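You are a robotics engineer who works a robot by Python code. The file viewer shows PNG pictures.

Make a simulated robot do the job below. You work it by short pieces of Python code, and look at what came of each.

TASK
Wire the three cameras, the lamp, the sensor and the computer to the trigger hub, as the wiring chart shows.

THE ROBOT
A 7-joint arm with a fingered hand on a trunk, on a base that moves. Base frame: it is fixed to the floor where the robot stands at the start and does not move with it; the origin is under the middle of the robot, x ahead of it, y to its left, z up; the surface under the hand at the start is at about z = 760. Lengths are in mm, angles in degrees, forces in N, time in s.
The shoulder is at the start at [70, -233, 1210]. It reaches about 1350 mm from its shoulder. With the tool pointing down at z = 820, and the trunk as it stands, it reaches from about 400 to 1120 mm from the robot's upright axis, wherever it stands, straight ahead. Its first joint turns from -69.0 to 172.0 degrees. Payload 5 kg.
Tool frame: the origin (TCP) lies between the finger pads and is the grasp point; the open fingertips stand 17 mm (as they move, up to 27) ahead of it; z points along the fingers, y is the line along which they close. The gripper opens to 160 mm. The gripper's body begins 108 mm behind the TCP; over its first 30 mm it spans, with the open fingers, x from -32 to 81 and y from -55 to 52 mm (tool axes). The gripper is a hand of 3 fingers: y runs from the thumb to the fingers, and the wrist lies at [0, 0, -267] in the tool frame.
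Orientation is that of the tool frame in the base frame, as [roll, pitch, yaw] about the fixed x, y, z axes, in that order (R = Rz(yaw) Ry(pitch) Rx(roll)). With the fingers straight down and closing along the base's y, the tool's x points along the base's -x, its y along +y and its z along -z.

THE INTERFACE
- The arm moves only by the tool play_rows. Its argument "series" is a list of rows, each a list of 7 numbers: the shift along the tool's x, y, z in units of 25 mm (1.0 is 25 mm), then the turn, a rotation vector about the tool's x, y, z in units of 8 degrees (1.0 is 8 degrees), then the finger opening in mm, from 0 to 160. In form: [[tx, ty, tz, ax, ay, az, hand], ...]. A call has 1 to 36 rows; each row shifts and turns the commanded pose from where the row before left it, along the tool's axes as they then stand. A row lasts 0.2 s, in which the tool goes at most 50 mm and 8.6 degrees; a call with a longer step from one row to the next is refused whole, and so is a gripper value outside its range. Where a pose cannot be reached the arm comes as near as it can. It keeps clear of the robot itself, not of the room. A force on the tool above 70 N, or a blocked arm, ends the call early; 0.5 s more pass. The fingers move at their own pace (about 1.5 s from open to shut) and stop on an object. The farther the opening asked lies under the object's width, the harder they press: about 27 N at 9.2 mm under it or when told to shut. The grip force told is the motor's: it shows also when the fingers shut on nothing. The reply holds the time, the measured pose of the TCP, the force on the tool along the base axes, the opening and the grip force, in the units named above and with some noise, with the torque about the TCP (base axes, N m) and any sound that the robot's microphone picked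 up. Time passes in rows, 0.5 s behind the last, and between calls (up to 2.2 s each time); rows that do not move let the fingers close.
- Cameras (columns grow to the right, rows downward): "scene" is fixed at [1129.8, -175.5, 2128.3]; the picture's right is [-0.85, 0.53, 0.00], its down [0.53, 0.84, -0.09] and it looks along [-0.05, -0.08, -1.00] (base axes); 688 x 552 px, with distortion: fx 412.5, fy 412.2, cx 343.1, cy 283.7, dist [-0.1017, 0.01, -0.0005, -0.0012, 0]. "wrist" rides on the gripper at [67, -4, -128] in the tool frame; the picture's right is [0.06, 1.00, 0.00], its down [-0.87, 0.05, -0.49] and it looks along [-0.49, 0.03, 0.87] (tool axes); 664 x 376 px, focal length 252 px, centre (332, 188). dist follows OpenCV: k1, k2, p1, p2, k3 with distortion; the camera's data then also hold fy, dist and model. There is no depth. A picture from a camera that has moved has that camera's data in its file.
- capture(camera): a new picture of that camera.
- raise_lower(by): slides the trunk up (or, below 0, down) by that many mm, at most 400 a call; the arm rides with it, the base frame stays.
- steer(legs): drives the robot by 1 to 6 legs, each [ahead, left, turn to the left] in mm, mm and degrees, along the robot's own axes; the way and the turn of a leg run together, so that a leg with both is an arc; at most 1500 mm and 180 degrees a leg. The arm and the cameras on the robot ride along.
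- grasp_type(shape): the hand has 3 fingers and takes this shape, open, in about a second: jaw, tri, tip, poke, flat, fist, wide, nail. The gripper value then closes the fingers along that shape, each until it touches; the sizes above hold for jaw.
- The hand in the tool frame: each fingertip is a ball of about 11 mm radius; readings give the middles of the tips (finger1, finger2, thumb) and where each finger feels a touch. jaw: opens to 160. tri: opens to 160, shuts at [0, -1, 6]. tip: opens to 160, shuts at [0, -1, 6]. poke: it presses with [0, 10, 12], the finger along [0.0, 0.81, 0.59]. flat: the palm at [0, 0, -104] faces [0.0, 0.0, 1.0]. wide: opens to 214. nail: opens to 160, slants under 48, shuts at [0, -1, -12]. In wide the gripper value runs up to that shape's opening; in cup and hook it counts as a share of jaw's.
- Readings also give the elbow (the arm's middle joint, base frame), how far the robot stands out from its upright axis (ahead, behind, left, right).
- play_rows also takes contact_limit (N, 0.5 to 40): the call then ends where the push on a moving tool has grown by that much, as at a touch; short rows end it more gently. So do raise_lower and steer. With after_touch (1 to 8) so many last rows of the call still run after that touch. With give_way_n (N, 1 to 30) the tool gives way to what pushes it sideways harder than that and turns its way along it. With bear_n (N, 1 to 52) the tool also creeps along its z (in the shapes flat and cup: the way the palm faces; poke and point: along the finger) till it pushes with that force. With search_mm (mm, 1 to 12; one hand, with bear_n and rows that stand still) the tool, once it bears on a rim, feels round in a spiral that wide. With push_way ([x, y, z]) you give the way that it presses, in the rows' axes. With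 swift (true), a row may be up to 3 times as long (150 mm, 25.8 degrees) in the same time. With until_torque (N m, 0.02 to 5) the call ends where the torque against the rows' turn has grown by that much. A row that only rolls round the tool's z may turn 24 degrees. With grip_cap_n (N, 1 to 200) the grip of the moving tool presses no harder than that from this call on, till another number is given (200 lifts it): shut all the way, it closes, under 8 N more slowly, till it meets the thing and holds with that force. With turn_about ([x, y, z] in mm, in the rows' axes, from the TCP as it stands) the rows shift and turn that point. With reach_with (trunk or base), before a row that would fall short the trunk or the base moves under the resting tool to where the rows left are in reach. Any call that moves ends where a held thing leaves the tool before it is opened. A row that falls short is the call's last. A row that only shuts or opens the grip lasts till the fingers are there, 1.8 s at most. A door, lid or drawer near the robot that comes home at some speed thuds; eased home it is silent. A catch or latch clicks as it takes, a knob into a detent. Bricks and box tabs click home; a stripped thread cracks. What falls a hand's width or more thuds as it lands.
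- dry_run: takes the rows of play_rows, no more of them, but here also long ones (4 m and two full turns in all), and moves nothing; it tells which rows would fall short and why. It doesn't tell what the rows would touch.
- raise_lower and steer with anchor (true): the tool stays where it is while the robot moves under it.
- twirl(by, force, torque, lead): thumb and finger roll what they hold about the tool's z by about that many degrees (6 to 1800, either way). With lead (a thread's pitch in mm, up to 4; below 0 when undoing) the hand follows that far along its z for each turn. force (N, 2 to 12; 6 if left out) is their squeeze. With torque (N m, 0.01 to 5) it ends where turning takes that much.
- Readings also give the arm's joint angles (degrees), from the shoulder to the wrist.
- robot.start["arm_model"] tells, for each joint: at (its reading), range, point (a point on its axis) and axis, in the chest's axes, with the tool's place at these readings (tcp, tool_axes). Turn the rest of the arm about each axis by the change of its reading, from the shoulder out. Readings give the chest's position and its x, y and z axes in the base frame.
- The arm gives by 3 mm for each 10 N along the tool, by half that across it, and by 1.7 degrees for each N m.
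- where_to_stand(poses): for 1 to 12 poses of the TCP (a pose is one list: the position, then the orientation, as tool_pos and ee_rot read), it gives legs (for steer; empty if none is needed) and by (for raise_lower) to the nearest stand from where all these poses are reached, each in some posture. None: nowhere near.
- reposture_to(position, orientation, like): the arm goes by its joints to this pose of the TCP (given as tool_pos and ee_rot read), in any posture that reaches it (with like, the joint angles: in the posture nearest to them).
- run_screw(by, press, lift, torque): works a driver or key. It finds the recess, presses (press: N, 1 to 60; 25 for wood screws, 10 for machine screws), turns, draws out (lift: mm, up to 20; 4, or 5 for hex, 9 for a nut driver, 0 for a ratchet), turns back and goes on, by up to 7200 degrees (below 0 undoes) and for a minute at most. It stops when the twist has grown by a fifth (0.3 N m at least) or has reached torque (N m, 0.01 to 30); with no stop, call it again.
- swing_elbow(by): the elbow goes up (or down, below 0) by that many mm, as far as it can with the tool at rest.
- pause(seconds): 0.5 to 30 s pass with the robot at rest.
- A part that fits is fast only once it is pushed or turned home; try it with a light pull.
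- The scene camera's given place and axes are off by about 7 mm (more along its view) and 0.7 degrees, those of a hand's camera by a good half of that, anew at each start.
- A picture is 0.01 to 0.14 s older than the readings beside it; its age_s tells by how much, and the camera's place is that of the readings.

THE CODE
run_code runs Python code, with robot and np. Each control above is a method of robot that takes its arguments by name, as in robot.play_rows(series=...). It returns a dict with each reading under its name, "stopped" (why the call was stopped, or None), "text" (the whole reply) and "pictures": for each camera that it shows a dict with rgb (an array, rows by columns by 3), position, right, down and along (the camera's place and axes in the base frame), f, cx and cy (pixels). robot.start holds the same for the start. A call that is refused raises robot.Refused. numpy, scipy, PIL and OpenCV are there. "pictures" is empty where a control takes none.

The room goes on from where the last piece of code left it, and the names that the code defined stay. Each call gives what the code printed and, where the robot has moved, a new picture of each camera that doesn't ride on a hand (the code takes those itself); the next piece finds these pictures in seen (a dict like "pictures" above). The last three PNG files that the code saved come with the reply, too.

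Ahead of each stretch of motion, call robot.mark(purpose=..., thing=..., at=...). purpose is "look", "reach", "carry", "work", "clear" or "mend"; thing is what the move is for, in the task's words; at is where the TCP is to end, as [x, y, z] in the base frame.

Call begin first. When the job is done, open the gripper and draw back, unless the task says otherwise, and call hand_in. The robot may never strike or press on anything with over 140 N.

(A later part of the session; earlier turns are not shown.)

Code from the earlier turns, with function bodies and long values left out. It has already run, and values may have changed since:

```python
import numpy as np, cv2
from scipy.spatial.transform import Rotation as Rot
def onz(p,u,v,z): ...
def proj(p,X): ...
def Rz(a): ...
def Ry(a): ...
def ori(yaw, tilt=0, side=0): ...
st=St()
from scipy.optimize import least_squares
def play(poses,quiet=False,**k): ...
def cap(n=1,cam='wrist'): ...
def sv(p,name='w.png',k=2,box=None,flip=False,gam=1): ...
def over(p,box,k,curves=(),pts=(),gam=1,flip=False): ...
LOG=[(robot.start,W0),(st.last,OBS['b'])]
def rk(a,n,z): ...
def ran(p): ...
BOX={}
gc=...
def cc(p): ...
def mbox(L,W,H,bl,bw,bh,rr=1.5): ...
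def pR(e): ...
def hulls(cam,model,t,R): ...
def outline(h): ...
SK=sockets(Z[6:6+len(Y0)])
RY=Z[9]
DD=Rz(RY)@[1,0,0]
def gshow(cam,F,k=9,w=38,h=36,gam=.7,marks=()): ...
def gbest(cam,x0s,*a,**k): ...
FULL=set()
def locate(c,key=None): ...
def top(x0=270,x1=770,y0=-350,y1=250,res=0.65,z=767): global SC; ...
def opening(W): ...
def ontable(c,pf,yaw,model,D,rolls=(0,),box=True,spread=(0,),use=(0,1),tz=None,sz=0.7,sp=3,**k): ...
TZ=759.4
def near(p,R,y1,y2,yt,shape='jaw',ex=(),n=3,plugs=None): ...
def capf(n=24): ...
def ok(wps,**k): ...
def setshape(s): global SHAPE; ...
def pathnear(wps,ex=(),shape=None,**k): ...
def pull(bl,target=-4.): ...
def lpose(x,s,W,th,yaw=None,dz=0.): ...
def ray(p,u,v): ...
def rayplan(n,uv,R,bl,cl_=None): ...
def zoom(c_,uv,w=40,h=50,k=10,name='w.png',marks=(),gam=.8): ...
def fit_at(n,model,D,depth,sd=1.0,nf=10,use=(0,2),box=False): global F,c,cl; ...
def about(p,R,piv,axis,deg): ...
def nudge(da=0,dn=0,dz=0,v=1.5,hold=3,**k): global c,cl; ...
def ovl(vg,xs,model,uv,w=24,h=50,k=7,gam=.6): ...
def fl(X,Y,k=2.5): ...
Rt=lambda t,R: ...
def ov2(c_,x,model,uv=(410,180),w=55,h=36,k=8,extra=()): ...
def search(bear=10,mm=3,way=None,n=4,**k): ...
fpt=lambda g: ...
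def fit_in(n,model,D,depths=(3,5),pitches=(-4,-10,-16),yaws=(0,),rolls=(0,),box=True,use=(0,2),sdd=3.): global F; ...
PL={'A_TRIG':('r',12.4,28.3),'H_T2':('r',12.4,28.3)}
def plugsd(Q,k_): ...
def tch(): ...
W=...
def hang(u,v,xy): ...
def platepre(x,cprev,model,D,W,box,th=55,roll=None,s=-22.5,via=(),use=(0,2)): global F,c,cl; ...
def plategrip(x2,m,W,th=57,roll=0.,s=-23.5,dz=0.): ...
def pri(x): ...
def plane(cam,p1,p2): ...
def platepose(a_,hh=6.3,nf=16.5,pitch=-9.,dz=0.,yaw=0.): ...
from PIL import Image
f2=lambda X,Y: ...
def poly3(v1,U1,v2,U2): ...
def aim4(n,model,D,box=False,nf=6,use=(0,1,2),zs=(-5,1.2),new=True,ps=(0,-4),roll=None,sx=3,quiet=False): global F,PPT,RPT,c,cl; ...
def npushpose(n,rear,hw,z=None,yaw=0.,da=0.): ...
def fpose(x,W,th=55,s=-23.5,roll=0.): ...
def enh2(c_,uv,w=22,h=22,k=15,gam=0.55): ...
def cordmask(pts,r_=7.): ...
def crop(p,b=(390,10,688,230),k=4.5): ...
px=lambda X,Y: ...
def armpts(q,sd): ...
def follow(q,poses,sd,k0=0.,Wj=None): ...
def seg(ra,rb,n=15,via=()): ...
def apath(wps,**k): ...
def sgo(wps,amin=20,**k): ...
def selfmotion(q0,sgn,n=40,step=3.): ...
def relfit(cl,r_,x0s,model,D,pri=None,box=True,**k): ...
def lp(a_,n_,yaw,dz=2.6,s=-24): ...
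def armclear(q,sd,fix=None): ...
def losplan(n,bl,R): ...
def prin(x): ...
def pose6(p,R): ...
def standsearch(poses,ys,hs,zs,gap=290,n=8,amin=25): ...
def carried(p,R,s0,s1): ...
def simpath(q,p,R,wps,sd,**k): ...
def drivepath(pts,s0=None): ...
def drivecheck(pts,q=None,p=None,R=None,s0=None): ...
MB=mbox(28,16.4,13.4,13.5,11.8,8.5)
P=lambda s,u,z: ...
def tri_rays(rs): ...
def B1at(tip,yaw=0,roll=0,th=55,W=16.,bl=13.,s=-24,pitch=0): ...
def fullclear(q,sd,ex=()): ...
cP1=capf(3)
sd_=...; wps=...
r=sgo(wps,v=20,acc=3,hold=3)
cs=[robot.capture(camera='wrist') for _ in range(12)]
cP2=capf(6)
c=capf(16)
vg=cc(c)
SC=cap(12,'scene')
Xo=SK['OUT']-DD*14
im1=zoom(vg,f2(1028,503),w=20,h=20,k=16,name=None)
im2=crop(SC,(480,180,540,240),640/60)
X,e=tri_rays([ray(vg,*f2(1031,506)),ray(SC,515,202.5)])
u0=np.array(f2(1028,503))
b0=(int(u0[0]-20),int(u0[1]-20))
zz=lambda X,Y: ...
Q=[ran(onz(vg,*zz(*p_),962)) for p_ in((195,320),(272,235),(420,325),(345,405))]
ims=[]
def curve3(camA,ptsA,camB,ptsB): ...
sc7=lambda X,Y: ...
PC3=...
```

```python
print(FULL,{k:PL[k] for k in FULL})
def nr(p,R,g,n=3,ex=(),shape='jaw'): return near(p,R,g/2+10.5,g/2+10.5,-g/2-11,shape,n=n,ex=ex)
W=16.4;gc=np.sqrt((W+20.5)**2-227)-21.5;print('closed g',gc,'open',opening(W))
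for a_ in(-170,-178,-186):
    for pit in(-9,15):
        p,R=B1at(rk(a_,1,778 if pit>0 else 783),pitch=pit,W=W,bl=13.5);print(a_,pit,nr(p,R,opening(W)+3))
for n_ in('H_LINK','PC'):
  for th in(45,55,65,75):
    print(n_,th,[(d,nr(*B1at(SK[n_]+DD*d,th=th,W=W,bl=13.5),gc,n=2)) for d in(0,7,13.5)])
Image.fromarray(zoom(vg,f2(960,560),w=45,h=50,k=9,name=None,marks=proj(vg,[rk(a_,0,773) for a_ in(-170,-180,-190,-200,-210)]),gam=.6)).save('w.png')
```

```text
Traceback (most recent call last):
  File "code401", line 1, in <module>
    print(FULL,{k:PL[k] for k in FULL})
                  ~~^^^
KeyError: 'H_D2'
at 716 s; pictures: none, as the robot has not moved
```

```python
print(FULL,PL)
def nr(p,R,g,n=3,ex=(),shape='jaw'): return near(p,R,g/2+10.5,g/2+10.5,-g/2-11,shape,n=n,ex=ex)
W=16.4;gc=np.sqrt((W+20.5)**2-227)-21.5;print('closed g',gc,'open',opening(W))
for a_ in(-170,-178,-186):
    for pit in(-9,15):
        p,R=B1at(rk(a_,1,778 if pit>0 else 783),pitch=pit,W=W,bl=13.5);print(a_,pit,nr(p,R,opening(W)+3))
for n_ in('H_LINK','PC'):
  for th in(45,55,65,75):
    print(n_,th,[(d,nr(*B1at(SK[n_]+DD*d,th=th,W=W,bl=13.5),gc,n=2)) for d in(0,7,13.5)])
Image.fromarray(zoom(vg,f2(960,560),w=45,h=50,k=9,name=None,marks=proj(vg,[rk(a_,0,773) for a_ in(-170,-180,-190,-200,-210)]),gam=.6)).save('w.png')
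```

```text
{'H_SENS', 'H_T3', 'B_TRIG', 'H_T2', 'H_D2', 'A_DATA', 'A_TRIG', 'OUT'} {'A_TRIG': ('r', 12.4, 28.3), 'H_T2': ('r', 12.4, 28.3), 'H_T1': ('r', 12.4, 28.3), 'H_T3': ('r', 12.4, 28.3), 'H_LAMP': ('r', 13, 28.3), 'B_TRIG': ('r', 12.4, 28.3), 'C_TRIG': ('r', 12.4, 28.3), 'POWER': ('r', 13, 28.3), 'H_LINK': ('b', 17, 28, 14), 'H_SENS': ('b', 16, 28, 12.4), 'OUT': ('b', 16, 28, 12.4)}
closed g 12.183972449816544 open 21.37983402457875
-170 -9 [(1.4, 'plate', 'thnail'), (3.8, 'table', 'th0.0'), (4.2, 'H_SENS', 'f21.0')]
-170 15 [(-5.6, 'H_SENS', 'f11.0'), (4.8, 'hub', 'f20.0'), (6.7, 'plate', 'thnail')]
-178 -9 [(1.4, 'plate', 'thnail'), (3.8, 'table', 'th0.0'), (11.1, 'H_SENS', 'f21.0')]
-178 15 [(1.8, 'H_SENS', 'f11.0'), (4.8, 'hub', 'f20.0'), (6.7, 'plate', 'thnail')]
-186 -9 [(1.4, 'plate', 'thnail'), (3.8, 'table', 'th0.0'), (14.4, 'hub', 'f2nail')]
-186 15 [(4.8, 'hub', 'f20.0'), (6.7, 'plate', 'thnail'), (8.6, 'H_SENS', 'f11.25')]
H_LINK 45 [(0, [(2.0, 'H_SENS', 'f10.5'), (8.4, 'hub', 'f20.0')]), (7, [(-2.3, 'H_SENS', 'f10.5'), (1.4, 'hub', 'f20.0')]), (13.5, [(-5.1, 'hub', 'f20.0'), (-4.9, 'H_SENS', 'f10.5')])]
H_LINK 55 [(0, [(2.1, 'H_SENS', 'f10.5'), (11.7, 'hub', 'f2nail')]), (7, [(-1.3, 'H_SENS', 'f10.5'), (4.7, 'hub', 'f2nail')]), (13.5, [(-5.2, 'H_SENS', 'f10.5'), (-1.8, 'hub', 'f2nail')])]
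H_LINK 65 [(0, [(2.2, 'H_SENS', 'f10.5'), (15.2, 'hub', 'f2nail')]), (7, [(-0.2, 'H_SENS', 'f10.5'), (8.2, 'hub', 'f2nail')]), (13.5, [(-5.1, 'H_SENS', 'f10.5'), (1.7, 'hub', 'f2nail')])]
H_LINK 75 [(0, [(2.3, 'H_SENS', 'f10.5'), (11.4, 'table', 'cam')]), (7, [(-1.1, 'H_SENS', 'f10.75'), (11.4, 'table', 'cam')]), (13.5, [(-4.6, 'H_SENS', 'f10.5'), (5.9, 'hub', 'f2nail')])]
PC 45 [(0, [(8.4, 'hub', 'f20.0'), (14.3, 'chartbase', 'th2.0')]), (7, [(1.4, 'hub', 'f20.0'), (12.4, 'chartbase', 'th2.0')]), (13.5, [(-5.1, 'hub', 'f20.0'), (10.7, 'chartbase', 'th2.0')])]
PC 55 [(0, [(11.7, 'hub', 'f2nail'), (15.4, 'chartbase', 'th2.0')]), (7, [(4.7, 'hub', 'f2nail'), (13.6, 'chartbase', 'th2.0')]), (13.5, [(-1.8, 'hub', 'f2nail'), (11.8, 'chartbase', 'th2.0')])]
PC 65 [(0, [(15.2, 'hub', 'f2nail'), (16.1, 'chartbase', 'th2.0')]), (7, [(8.2, 'hub', 'f2nail'), (14.2, 'chartbase', 'th2.0')]), (13.5, [(1.7, 'hub', 'f2nail'), (12.5, 'chartbase', 'th2.0')])]
PC 75 [(0, [(11.5, 'table', 'cam'), (16.3, 'chartbase', 'th2.0')]), (7, [(11.5, 'table', 'cam'), (12.4, 'hub', 'f2nail')]), (13.5, [(5.9, 'hub', 'f2nail'), (11.5, 'table', 'cam')])]
at 716 s; pictures: w.png
```

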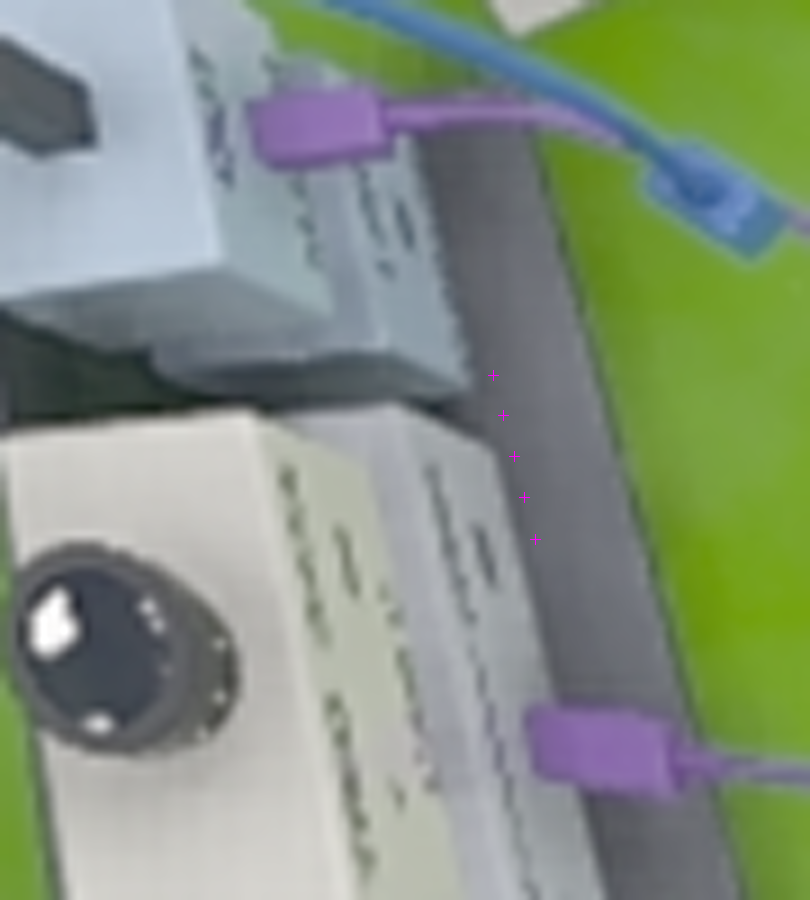

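```python
robot.mark(purpose='carry',thing='blue lead',at=rk(-125,-8,1275).tolist())
for h_,sd_ in((-150,36),(-154,40),(-158,44)):
    wps=[(rk(-127,5,1355),ori(h_+5,0,sd_+8),0),(rk(-125,-6,1280),ori(h_,0,sd_),0)]
    if ok(wps,v=11,w=3,acc=2):break
r=sgo(wps,v=11,w=3,acc=2,hold=4);print(r['fingertips'],r.get('touch'))
c=capf(8);vg=cc(c);sv(c,'w.png',2,flip=True);SC=cap(8,'scene');Image.fromarray(crop(SC,(460,170,570,280),7)).save('o.png')
```

```text
21 clear (370, 'lens-124') | every row is in reach
21 clear (370, 'lens-124') | every row is in reach
arm ((312, 'chart'), -1, array([  37.,   41.,   -8.,   95.,   14., -116.,   49.]))
t 721.3 pos [626.6, -178.5, 1279.5] rot [143.6, 0.0, 30.0] F [0.2, 0.7, -0.7] M [0.01, -0.01, 0.0] w 3.6 gf 10.4 stop None
[[14.2, 12.9, -11.0], [-14.9, 10.6, -12.4], [-0.1, -16.3, -13.1]] [[13.8, 4.7, -11.9], [-11.9, 2.9, -4.1], [2.0, -7.2, -8.5]]
at 723 s; pictures: scene, w.png, o.png
```

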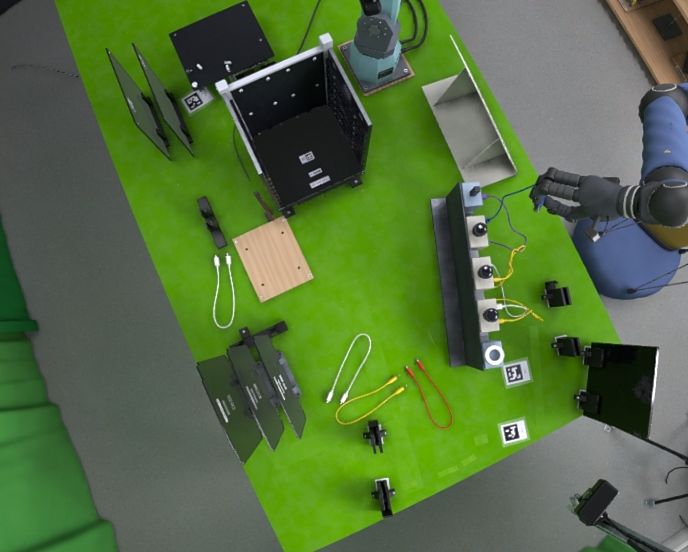

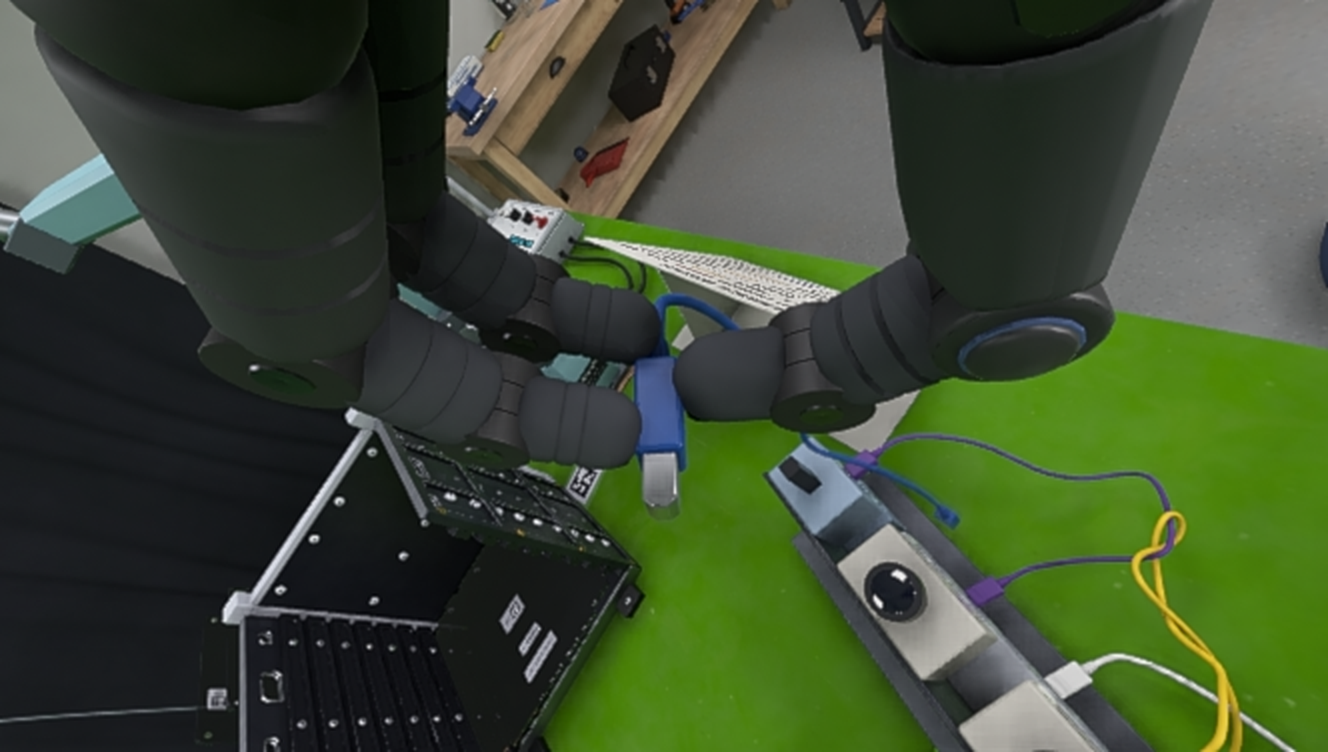

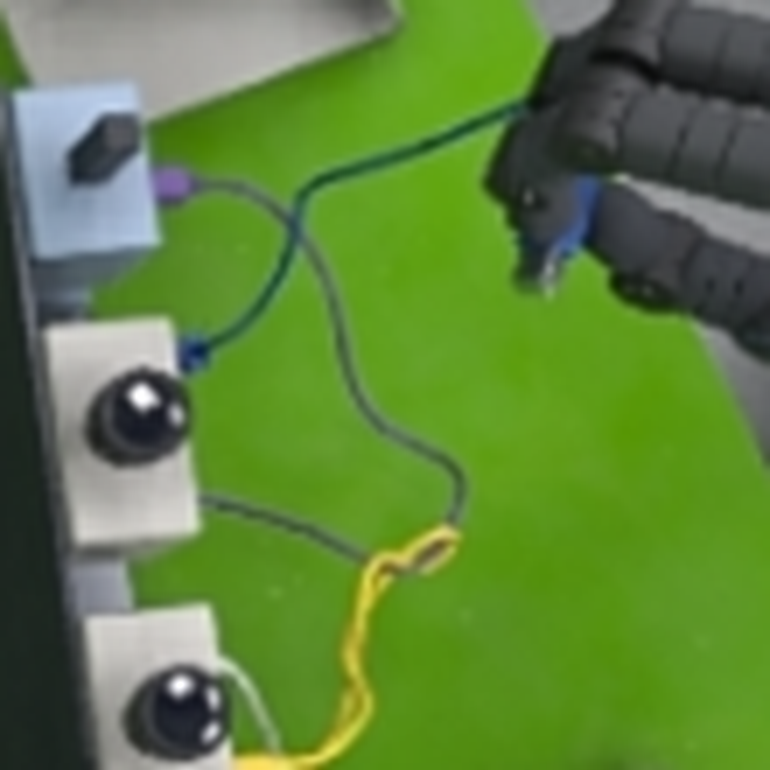

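```python
c=capf(16);vg=cc(c)
for k_,uw,us in(('SENS',(985,591),None),('D2',(1068,681),None),('OUT',(862,463),None)):
    n_={'SENS':'H_SENS','D2':'H_D2','OUT':'OUT'}[k_];print(k_,proj(vg,SK[n_]-DD*14)[0]-f2(*uw))
X,e=tri_rays([ray(vg,*f2(946,515)),ray(SC,*sc7(196,352))]);print(ran(X),e,ran(st.p))
print(ran(onz(vg,*f2(946,515),1279.5-425)))
u0=np.array(f2(946,515));b0=(int(u0[0]-20),int(u0[1]-20));X=onz(vg,*f2(947,516.5),1279.5-431)
ims=[]
for ro in(-30,-15,0,15,30,45,90):
    R=Rz(RY+ro)@Ry(90)
    ims.append(over(vg,(b0[0]+8,b0[1]+8,b0[0]+32,b0[1]+32),13,[outline(q) for q in hulls(vg,MB,X+[0,0,-14],R)[:1]],gam=.6)[::-1,::-1])
ims.append(over(vg,(b0[0]+8,b0[1]+8,b0[0]+32,b0[1]+32),13,gam=.6)[::-1,::-1])
Image.fromarray(np.vstack([np.hstack(ims[:4]),np.hstack(ims[4:])])).save('w.png');print(ran(X))
```

```text
SENS [0.73 1.34]
D2 [-0.09  1.91]
OUT [0.16 0.17]
[-175.18   35.98  852.54] [0.0, 0.0] [-125.   -6. 1280.]
[-174.62   35.93  854.5 ]
[-174.79   35.75  848.5 ]
at 723 s; pictures: w.png
```

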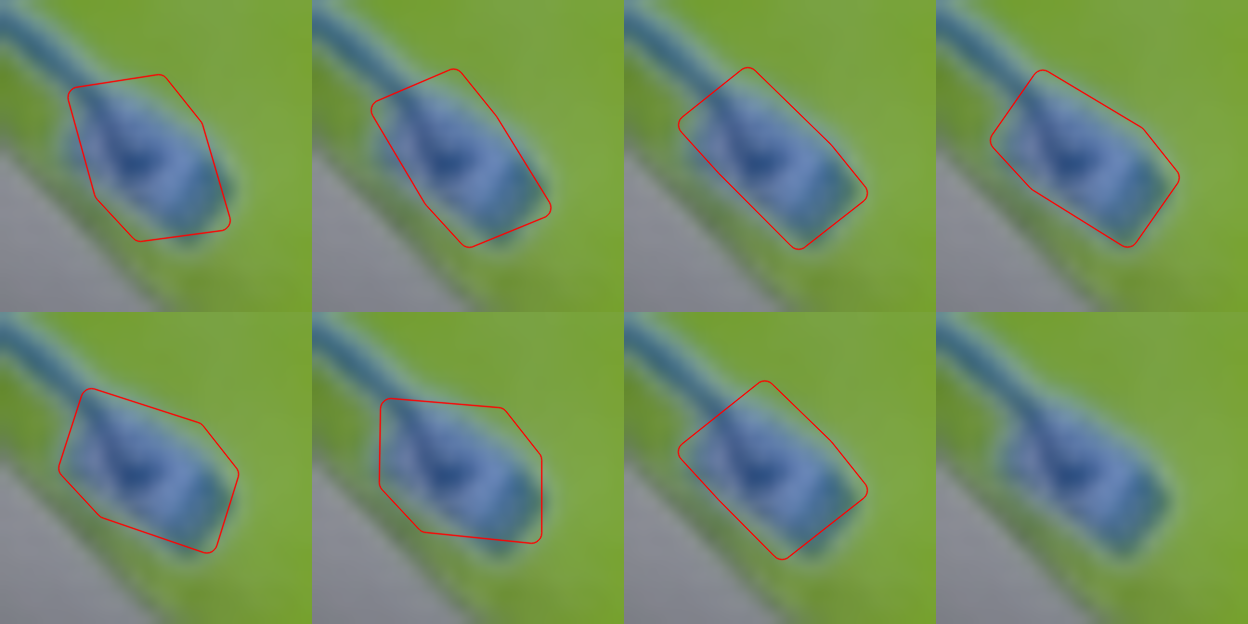

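```python
robot.mark(purpose='carry',thing='blue lead',at=rk(-135,90,1105).tolist())
wps=[(rk(-131,-30,1262),ori(-152,0,36),0),(rk(-131,-30,1226),ori(-153,0,34),0),(rk(-132,-10,1195),ori(-154,0,32),0),(rk(-135,40,1150),ori(-154,0,28),0),(rk(-135,90,1105),ori(-152,0,24),0)]
r=sgo(wps,v=8,w=3,acc=2,blend=12,hold=2);print(r['fingertips'],r.get('touch'))
c=capf(8);vg=cc(c);sv(c,'w.png',2,flip=True);SC=cap(8,'scene');Image.fromarray(crop(SC,(460,170,570,280),7)).save('o.png')
```

```text
33 clear (242, 'lens-124') | every row is in reach
arm ((289, 'chart'), -2, array([  21.,   34.,    1.,  101.,   21., -117.,   47.]))
t 730.0 pos [536.7, -145.0, 1105.0] rot [155.8, 0.0, 28.1] F [0.6, -0.6, 0.2] M [0.02, 0.01, -0.03] w 3.6 gf 9.9 stop None
[[14.2, 12.9, -11.0], [-14.9, 10.6, -12.4], [-0.1, -16.3, -13.1]] [[13.9, 5.5, -12.3], [-11.6, 3.2, -3.6], [1.9, -7.1, -9.5]]
at 730 s; pictures: scene, w.png, o.png
```

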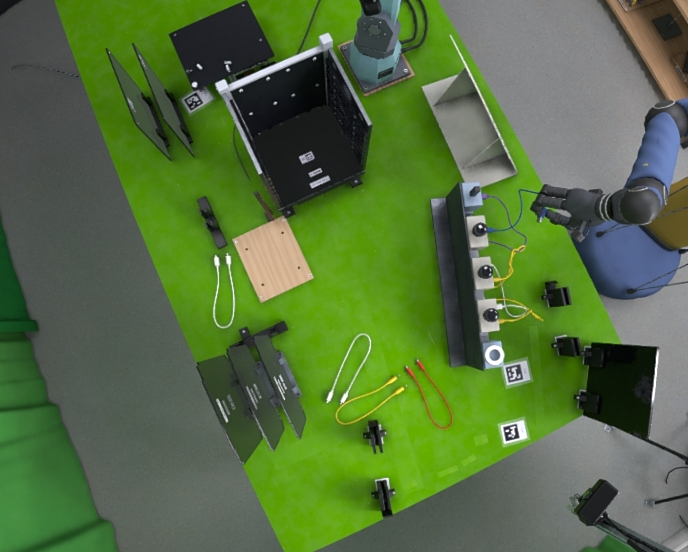

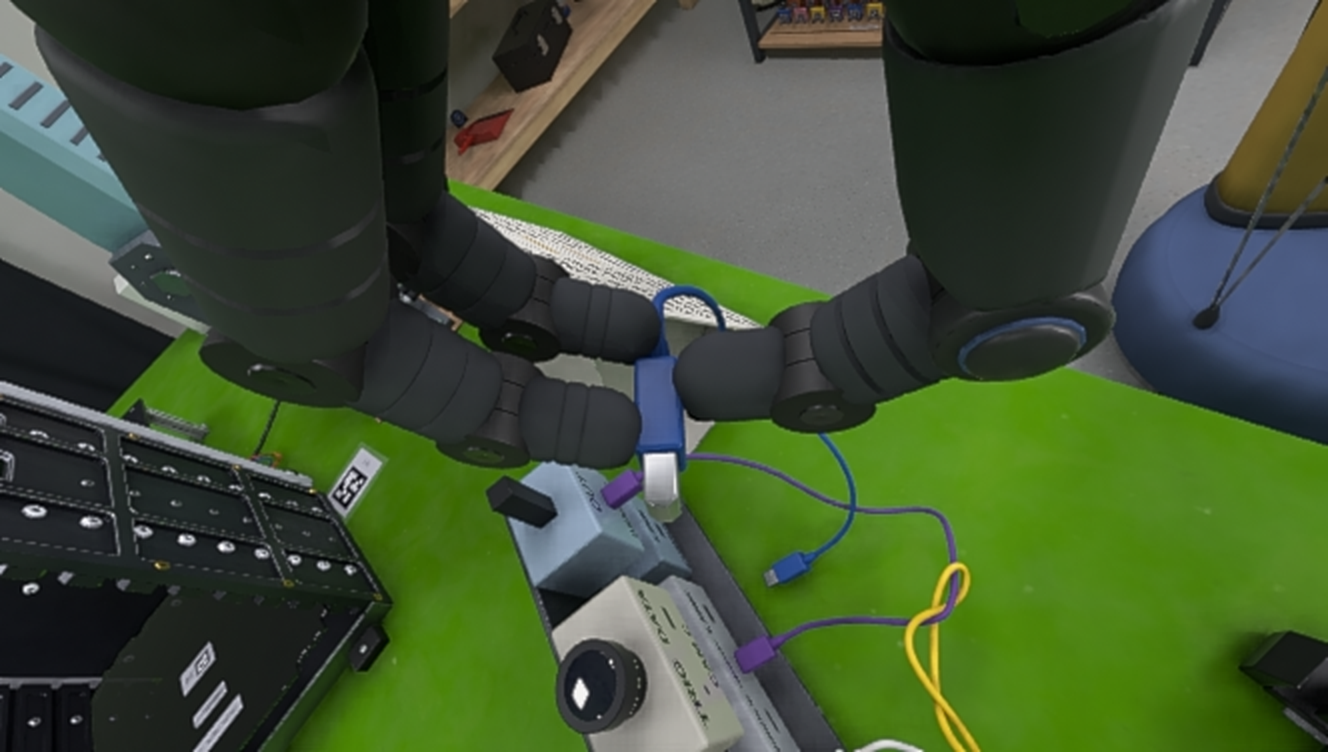

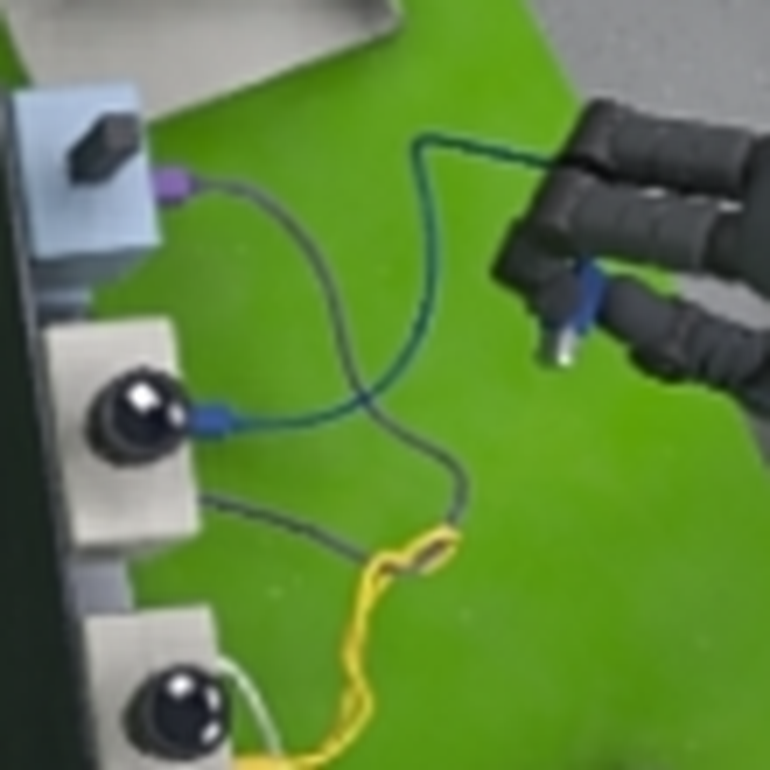

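```python
pe=rk(-65,322,762)
robot.mark(purpose='carry',thing='blue lead',at=pe.tolist())
wps=[(rk(-130,190,995),ori(-142,0,20),0),(rk(-95,290,860),ori(-128,0,10),0),(pe+[0,0,30],ori(-120,0,0),0),(pe+[0,0,4],ori(-120,0,0),0)]
print(pe,ok(wps,v=20),apath(wps,v=20),pathnear(wps,v=20))
```

```text
23 clear (53, 'holder1') | every row is in reach
[358.94  22.08 762.  ] True ((151, 'holder1'), -1, array([   3.,    4.,   16.,   97.,   16., -102.,   13.])) [('table', (7.9, 'th0.0')), ('holder1', (44.9, 'cam')), ('lens-124', (146.3, 'f11.0')), ('tops', (161.3, 'f11.0'))]
at 730 s; pictures: scene
```

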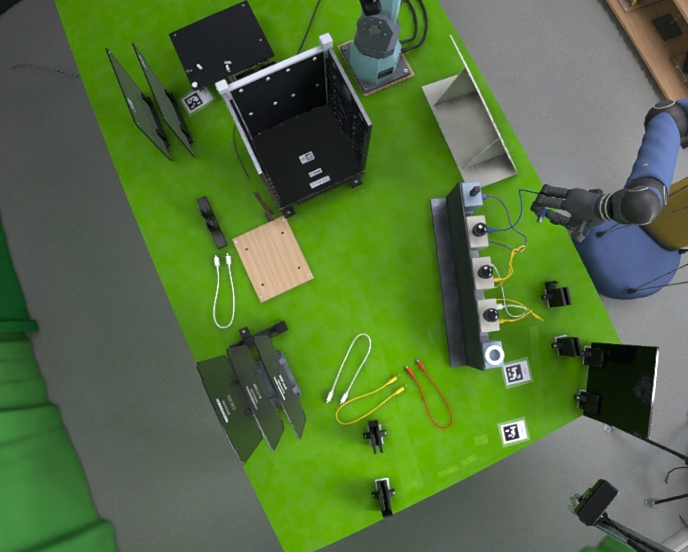

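```python
pe=np.array([382,80,762.])
robot.mark(purpose='carry',thing='blue lead',at=pe.tolist())
wps=[(rk(-125,185,1000),ori(-142,0,20),0),(rk(-70,285,880),ori(-128,0,10),0),(pe+[0,-8,40],ori(-115,0,2),0)]
print(pathnear(wps,v=20))
r=sgo(wps,v=20,acc=5,hold=2);print(r['fingertips'],r.get('touch'))
c=capf(6);vg=cc(c);sv(c,'w.png',2,flip=True);top(250,750,-350,250,0.6)
```

```text
[('holder1', (22.2, 'f12.25')), ('table', (43.3, 'th0.0')), ('holder2', (141.4, 'cam')), ('lens-124', (146.0, 'f11.0'))]
24 clear (52, 'holder1') | every row is in reach
arm ((164, 'holder1'), -1, array([   5.,    5.,   10.,   99.,   15., -104.,   15.]))
t 735.3 pos [383.3, 70.9, 800.8] rot [177.6, 0.3, 65.1] F [-0.2, 0.4, 0.5] M [0.03, -0.02, -0.03] w 3.6 gf 9.9 stop None
[[14.7, 11.9, -11.1], [-14.9, 10.6, -12.4], [-0.1, -16.3, -13.1]] [[14.3, 5.2, -12.3], [-13.0, 3.3, -3.5], [2.0, -7.4, -8.7]]
at 735 s; pictures: scene, w.png, o.png
```

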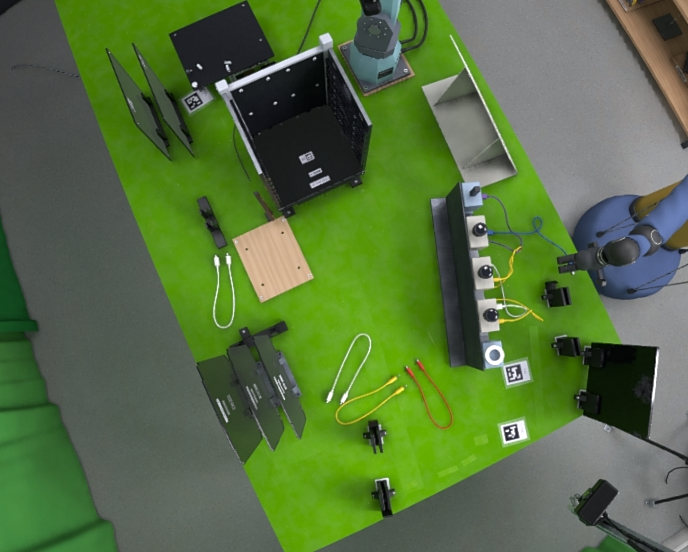

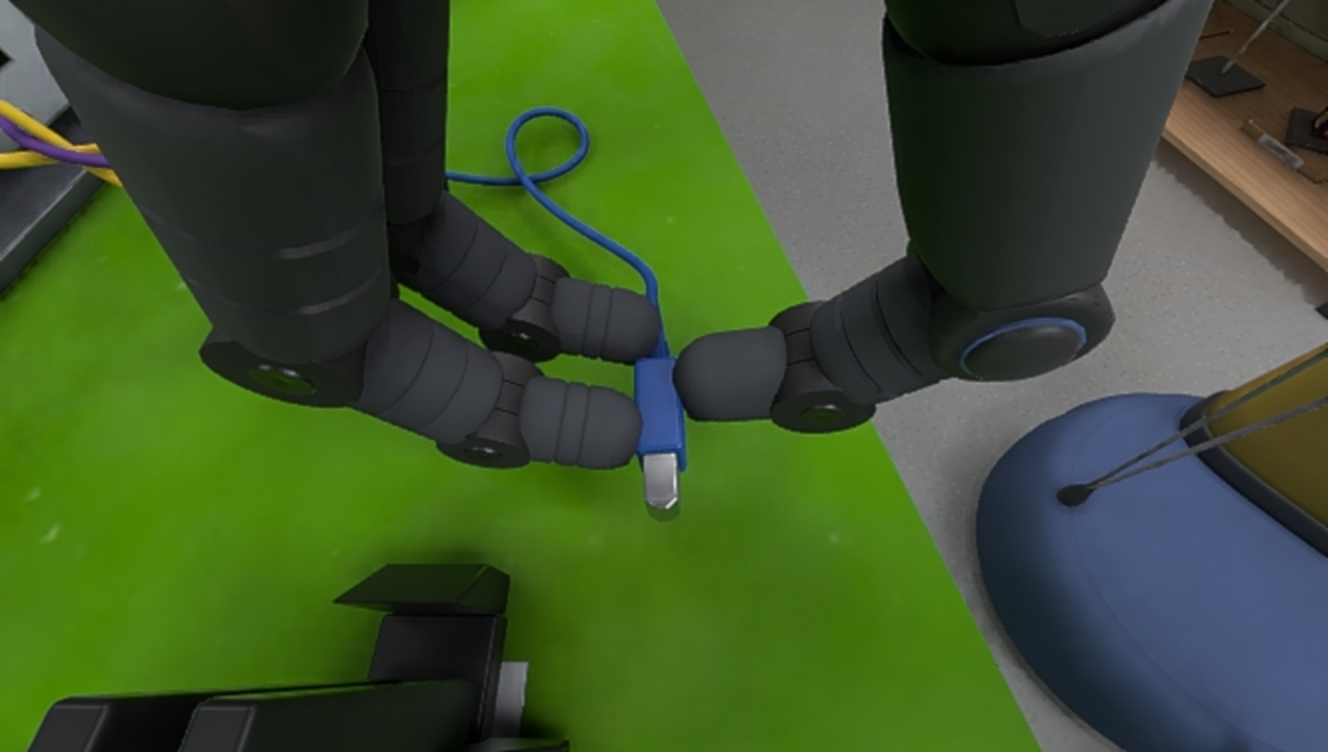

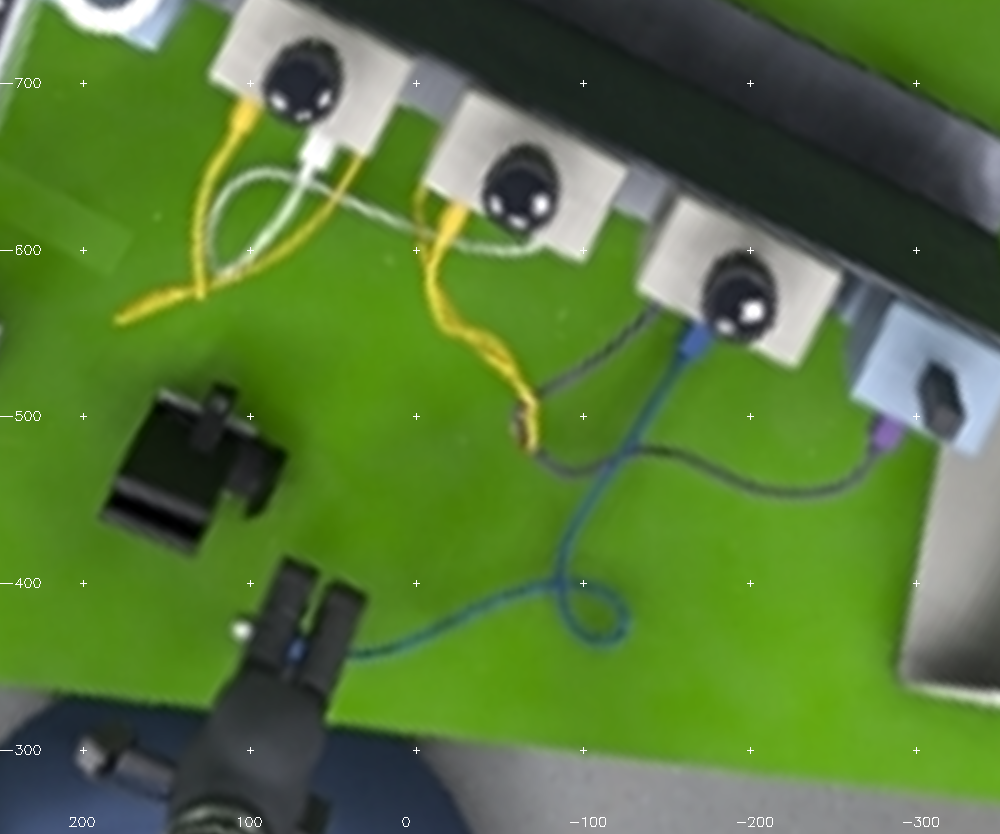

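```python
R_=ori(-113,0,0)
r=sgo([(np.array([387,56,775.]),R_,0),(np.array([387,55,765.3]),R_,0)],v=10,acc=4,blend=5,hold=1,quiet=True);print(r['wrist_force'])
robot.mark(purpose='clear',thing='blue lead',at=[387,50,830])
r=play([(st.p,st.R,26.)],quiet=True)
r=sgo([(st.p+[0,0,25],None,28),(st.p+[3,-10,70],ori(-105,0,8),40)],v=15,acc=5,blend=10);print(r.get('heard'))
c=capf(3);sv(c,'w.png',2,flip=True)
```

```text
6 clear (31, 'holder1') | every row is in reach
arm ((128, 'holder1'), 12, array([   6.,    4.,   15.,   93.,   13., -101.,   11.]))
[0.1, -0.2, 0.3]
7 clear (33, 'holder1') | every row is in reach
arm ((128, 'holder1'), 12, array([   4.,    5.,   14.,  103.,   10., -101.,    6.]))
t 740.7 pos [392.4, 43.1, 834.8] rot [172.1, 0.2, 74.9] F [-0.6, 0.7, -0.5] M [-0.03, 0.0, 0.01] w 37.6 gf 0.0 stop None
None
at 741 s; pictures: scene, w.png
```

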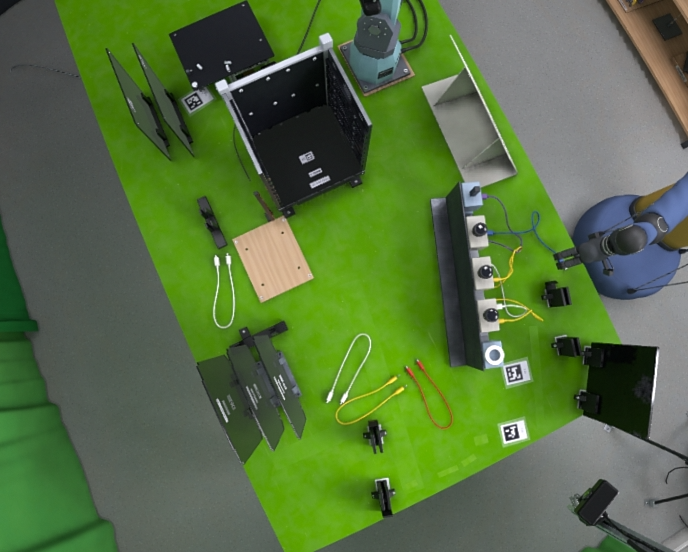

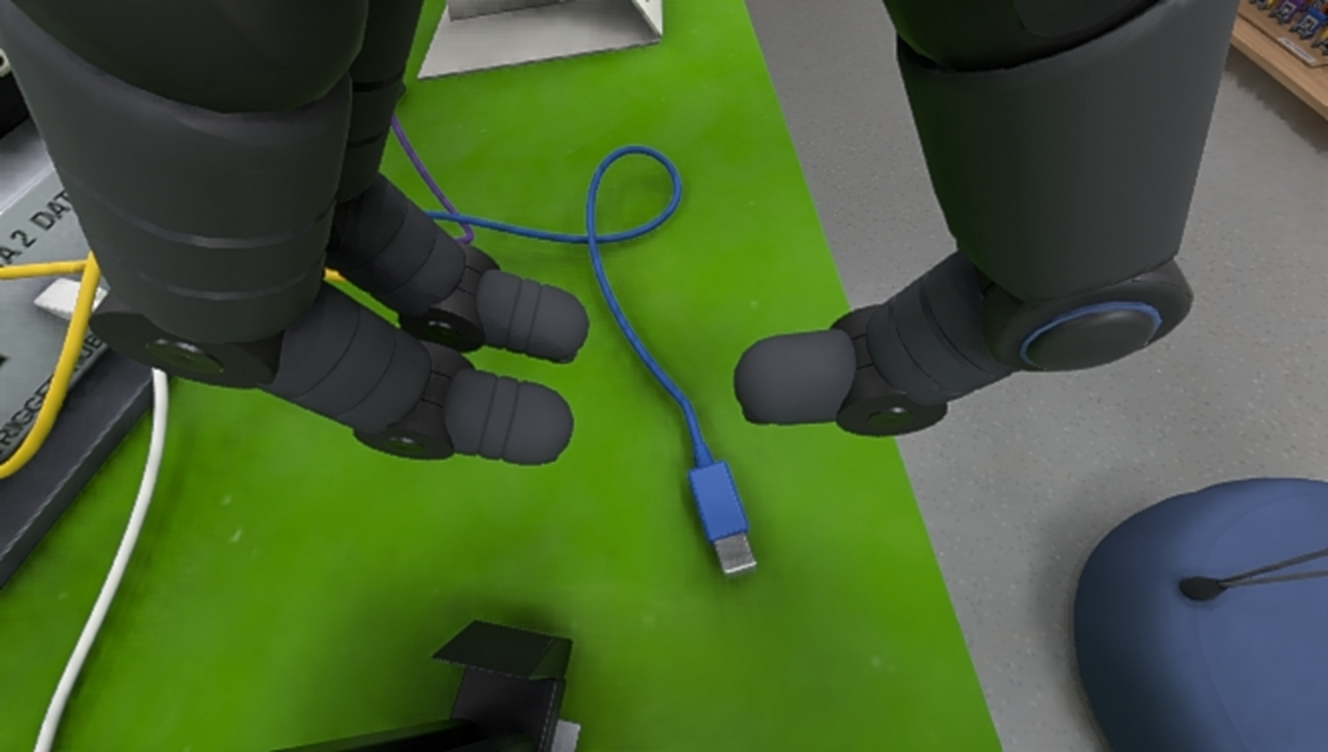

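```python
xb=np.r_[rk(-152,55,TZ+6.7),RY-2,0,0]
pg,Rg=lpose(xb,-24,16.4,55,dz=2.6)
robot.mark(purpose='reach',thing='blue lead',at=pg.tolist())
wps=[(np.array([420,-20,900.]),ori(-70,18,5),60)]
print(pathnear(wps));r=sgo(wps,v=30,quiet=True);setshape('jaw')
wps=[(rk(-160,135,880),Rg,70),(pg+[0,0,62]-DD*22,Rg,40)]
print(pathnear(wps,v=22));r=sgo(wps,v=22,acc=6,hold=3);print(r['fingertips'],r['joint angles'])
c=capf(10);LOG.append((st.last,c));sv(c,'w.png',2,flip=True)
```

```text
[('holder1', (34.9, 'f11.25')), ('table', (76.1, 'th0.0')), ('B_TRIG', (163.2, 'f21.0')), ('holder2', (178.6, 'cam'))]
8 clear (86, 'holder1') | every row is in reach
arm ((202, 'holder1'), 12, array([   4.,   16.,    9.,  106.,   -5., -103.,  -11.]))
[('holder1', (52.3, 'f10.5')), ('H_SENS', (54.4, 'f1nail')), ('table', (60.8, 'thnail')), ('hub', (72.3, 'f2nail'))]
12 clear (126, 'holder1') | every row is in reach
arm ((190, 'holder1'), 12, array([ -1.,  51., -27.,  95.,  21., -56.,   0.]))
t 746.9 pos [517.0, -159.0, 844.8] rot [150.2, 48.7, 115.9] F [0.4, -0.2, -0.8] M [0.01, -0.03, 0.0] w 39.3 gf 0.1 stop None
[[14.8, 30.5, 5.8], [-14.8, 30.2, 6.1], [-0.3, -32.4, 4.2]] [-2.1, 49.1, -24.9, 95.4, 22.8, -55.5, -4.4]
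at 747 s; pictures: scene, w.png
```

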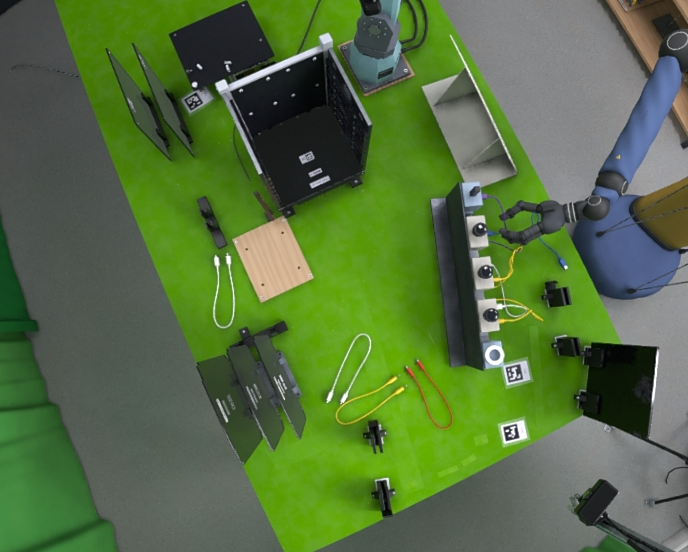

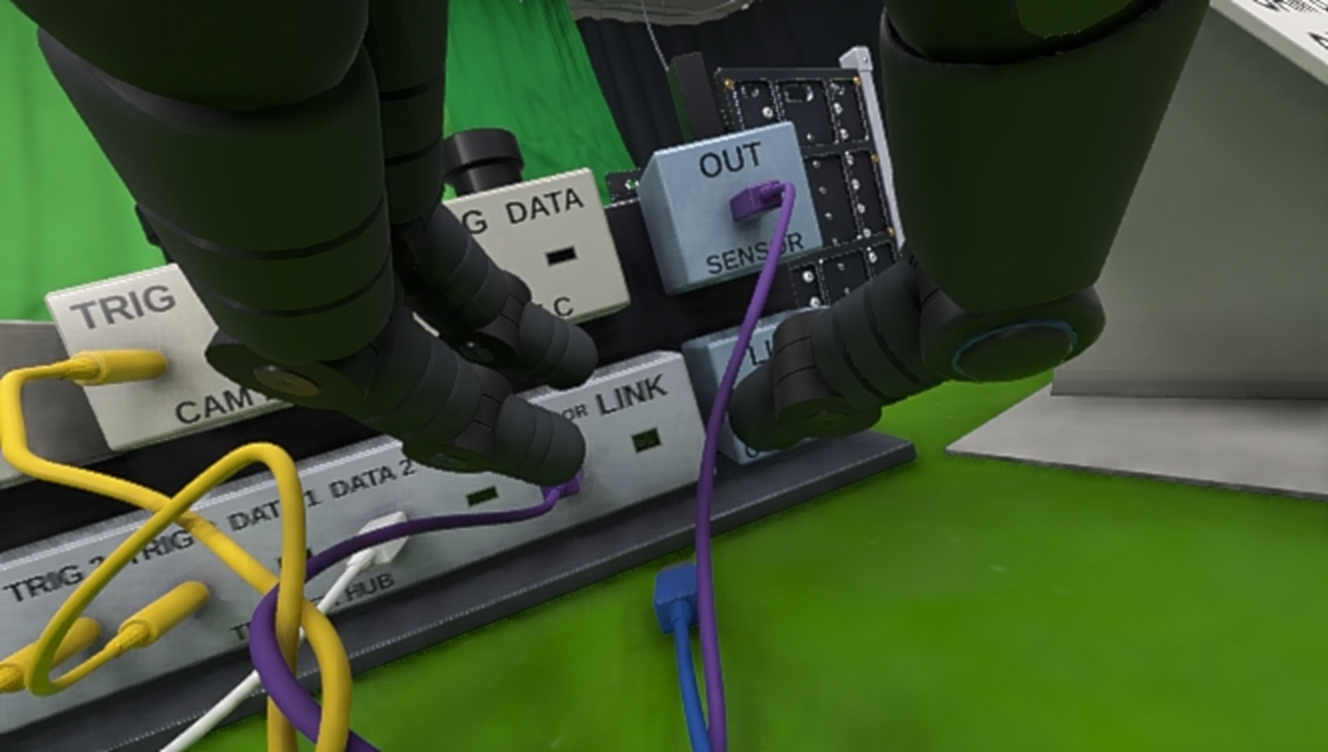

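```python
MB=mbox(28,16.4,13.2,13.5,11.8,8.4);DB=np.array([28,16.4,13.2,13.5,11.8,8.4])
cl=locate(c);vg=cc(cl);c0=cl
pf=onz(vg,*f2(684,568),TZ+13);print(ran(pf),ran(onz(vg,*f2(672,632),TZ)))
F=ontable(cl,pf,RY-3,MB,DB,rolls=(0,90),spread=(-3,0,3),use=(0,2),sp=6,extra=cordmask([(702,540),(706,620),(716,700)],5.5))
print(F['x'][3:]-[RY,0,0])
```

```text
sockets ['C_DATA', 'H_LINK'] shift [-0.14  0.21  0.07 -0.   -0.    0.01] res 0.024244414040083484
[-153.6    56.13  772.4 ] [-141.21   70.97  759.4 ]
sc 23 [ 560.18 -171.76  768.72  -27.09    2.87   20.39] sd [0.98 0.56 0.57 0.37 0.61 1.13] ran [-148.8    55.44  768.72]
[-0.62  2.87 20.39]
at 747 s; pictures: f.png
```

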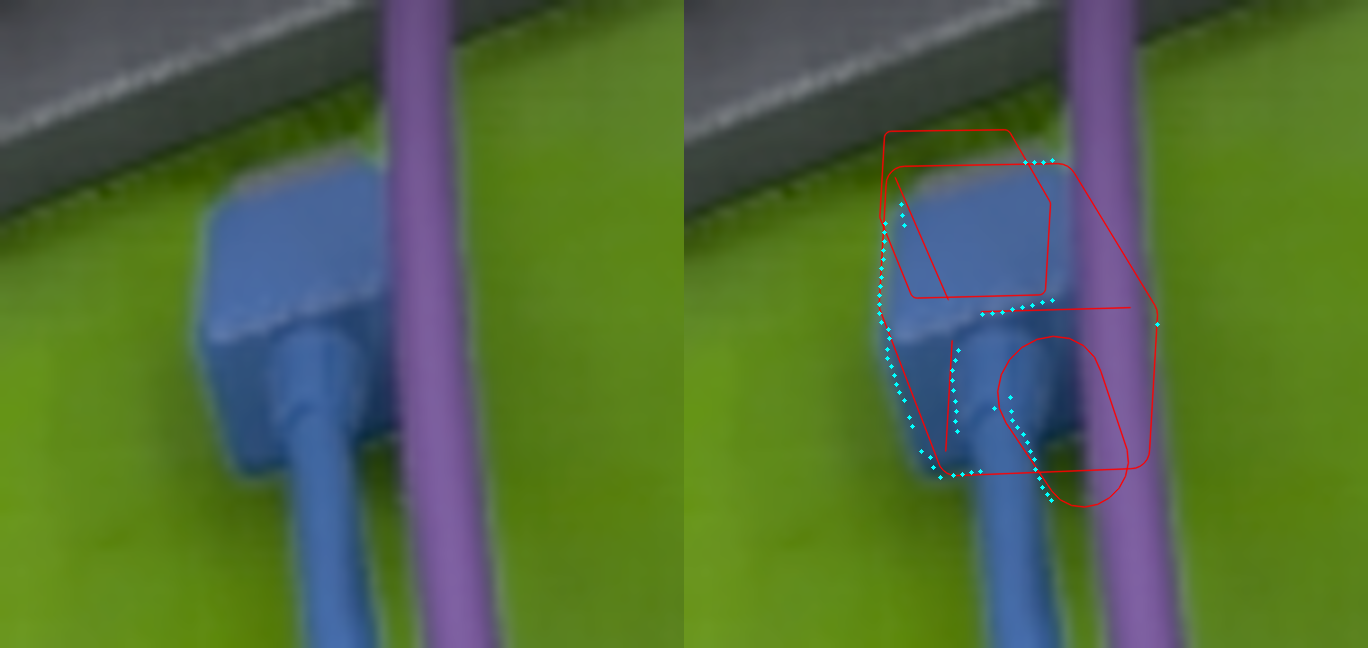

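```python
def gbox(F,w=38,h=36):
    A=np.vstack([outline(q) for q in F['hs']]);c0_=((A.min(0)+A.max(0))/2).round().astype(int)
    return (int(np.clip(c0_[0]-w,0,664-2*w)),int(np.clip(c0_[1]-h,0,376-2*h)))
def zpix(b0,X,Y,w=38,h=36,k=9): return (b0[0]+2*w-X/k-.5,b0[1]+2*h-Y/k-.5)
def pnp(vg,pts,uvs,x0,pri):
    f=lambda x:np.r_[((proj(vg,x[:3]+np.array(pts)@pR(x[3:]).T)-np.array(uvs))/0.4).ravel(),pri(x)]
    so=least_squares(f,x0);print('res',np.abs(so.fun).max().round(2),ran(so.x[:3]),so.x[3:]-[RY,0,0]);return so.x
b0=gbox(F);hw,hh=7.8,6.2
pts=[(-28,hw,hh),(-28,hw,-hh),(-28,-hw,hh),(0,hw,hh),(0,-hw,hh),(-38,0,0)]
uvs=[zpix(b0,*u) for u in[(202,345),(243,472),(388,292),(213,210),(366,163),(316,415)]]
tab=lambda x:[(x[2]-TZ-6.6-max(0,13.5*np.sin(np.radians(x[4]))-2.4))/.6]
x=pnp(vg,pts,uvs,np.r_[rk(-152,55,TZ+6.6),RY-3,0,0],tab)
F=gbest(vg,[x],MB,DB,tab,box=True,use=(0,2),rngs=(2,1.5,1.2),extra=cordmask([(702,540),(706,620),(716,700)],5.5));x2=F['x'];print(F['sc'],ran(x2[:3]),x2[3:]-[RY,0,0],F['sd'])
Image.fromarray(gshow(vg,F)).save('f.png')
```

```text
res 5.84 [-150.41   49.19  763.38] [-9.95 10.5   0.51]
36.10846502021934 [-150.56   54.14  766.15] [-11.39  11.28  -0.21] [1.13 0.66 0.61 0.4  0.78 0.9 ]
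at 747 s; pictures: f.png
```

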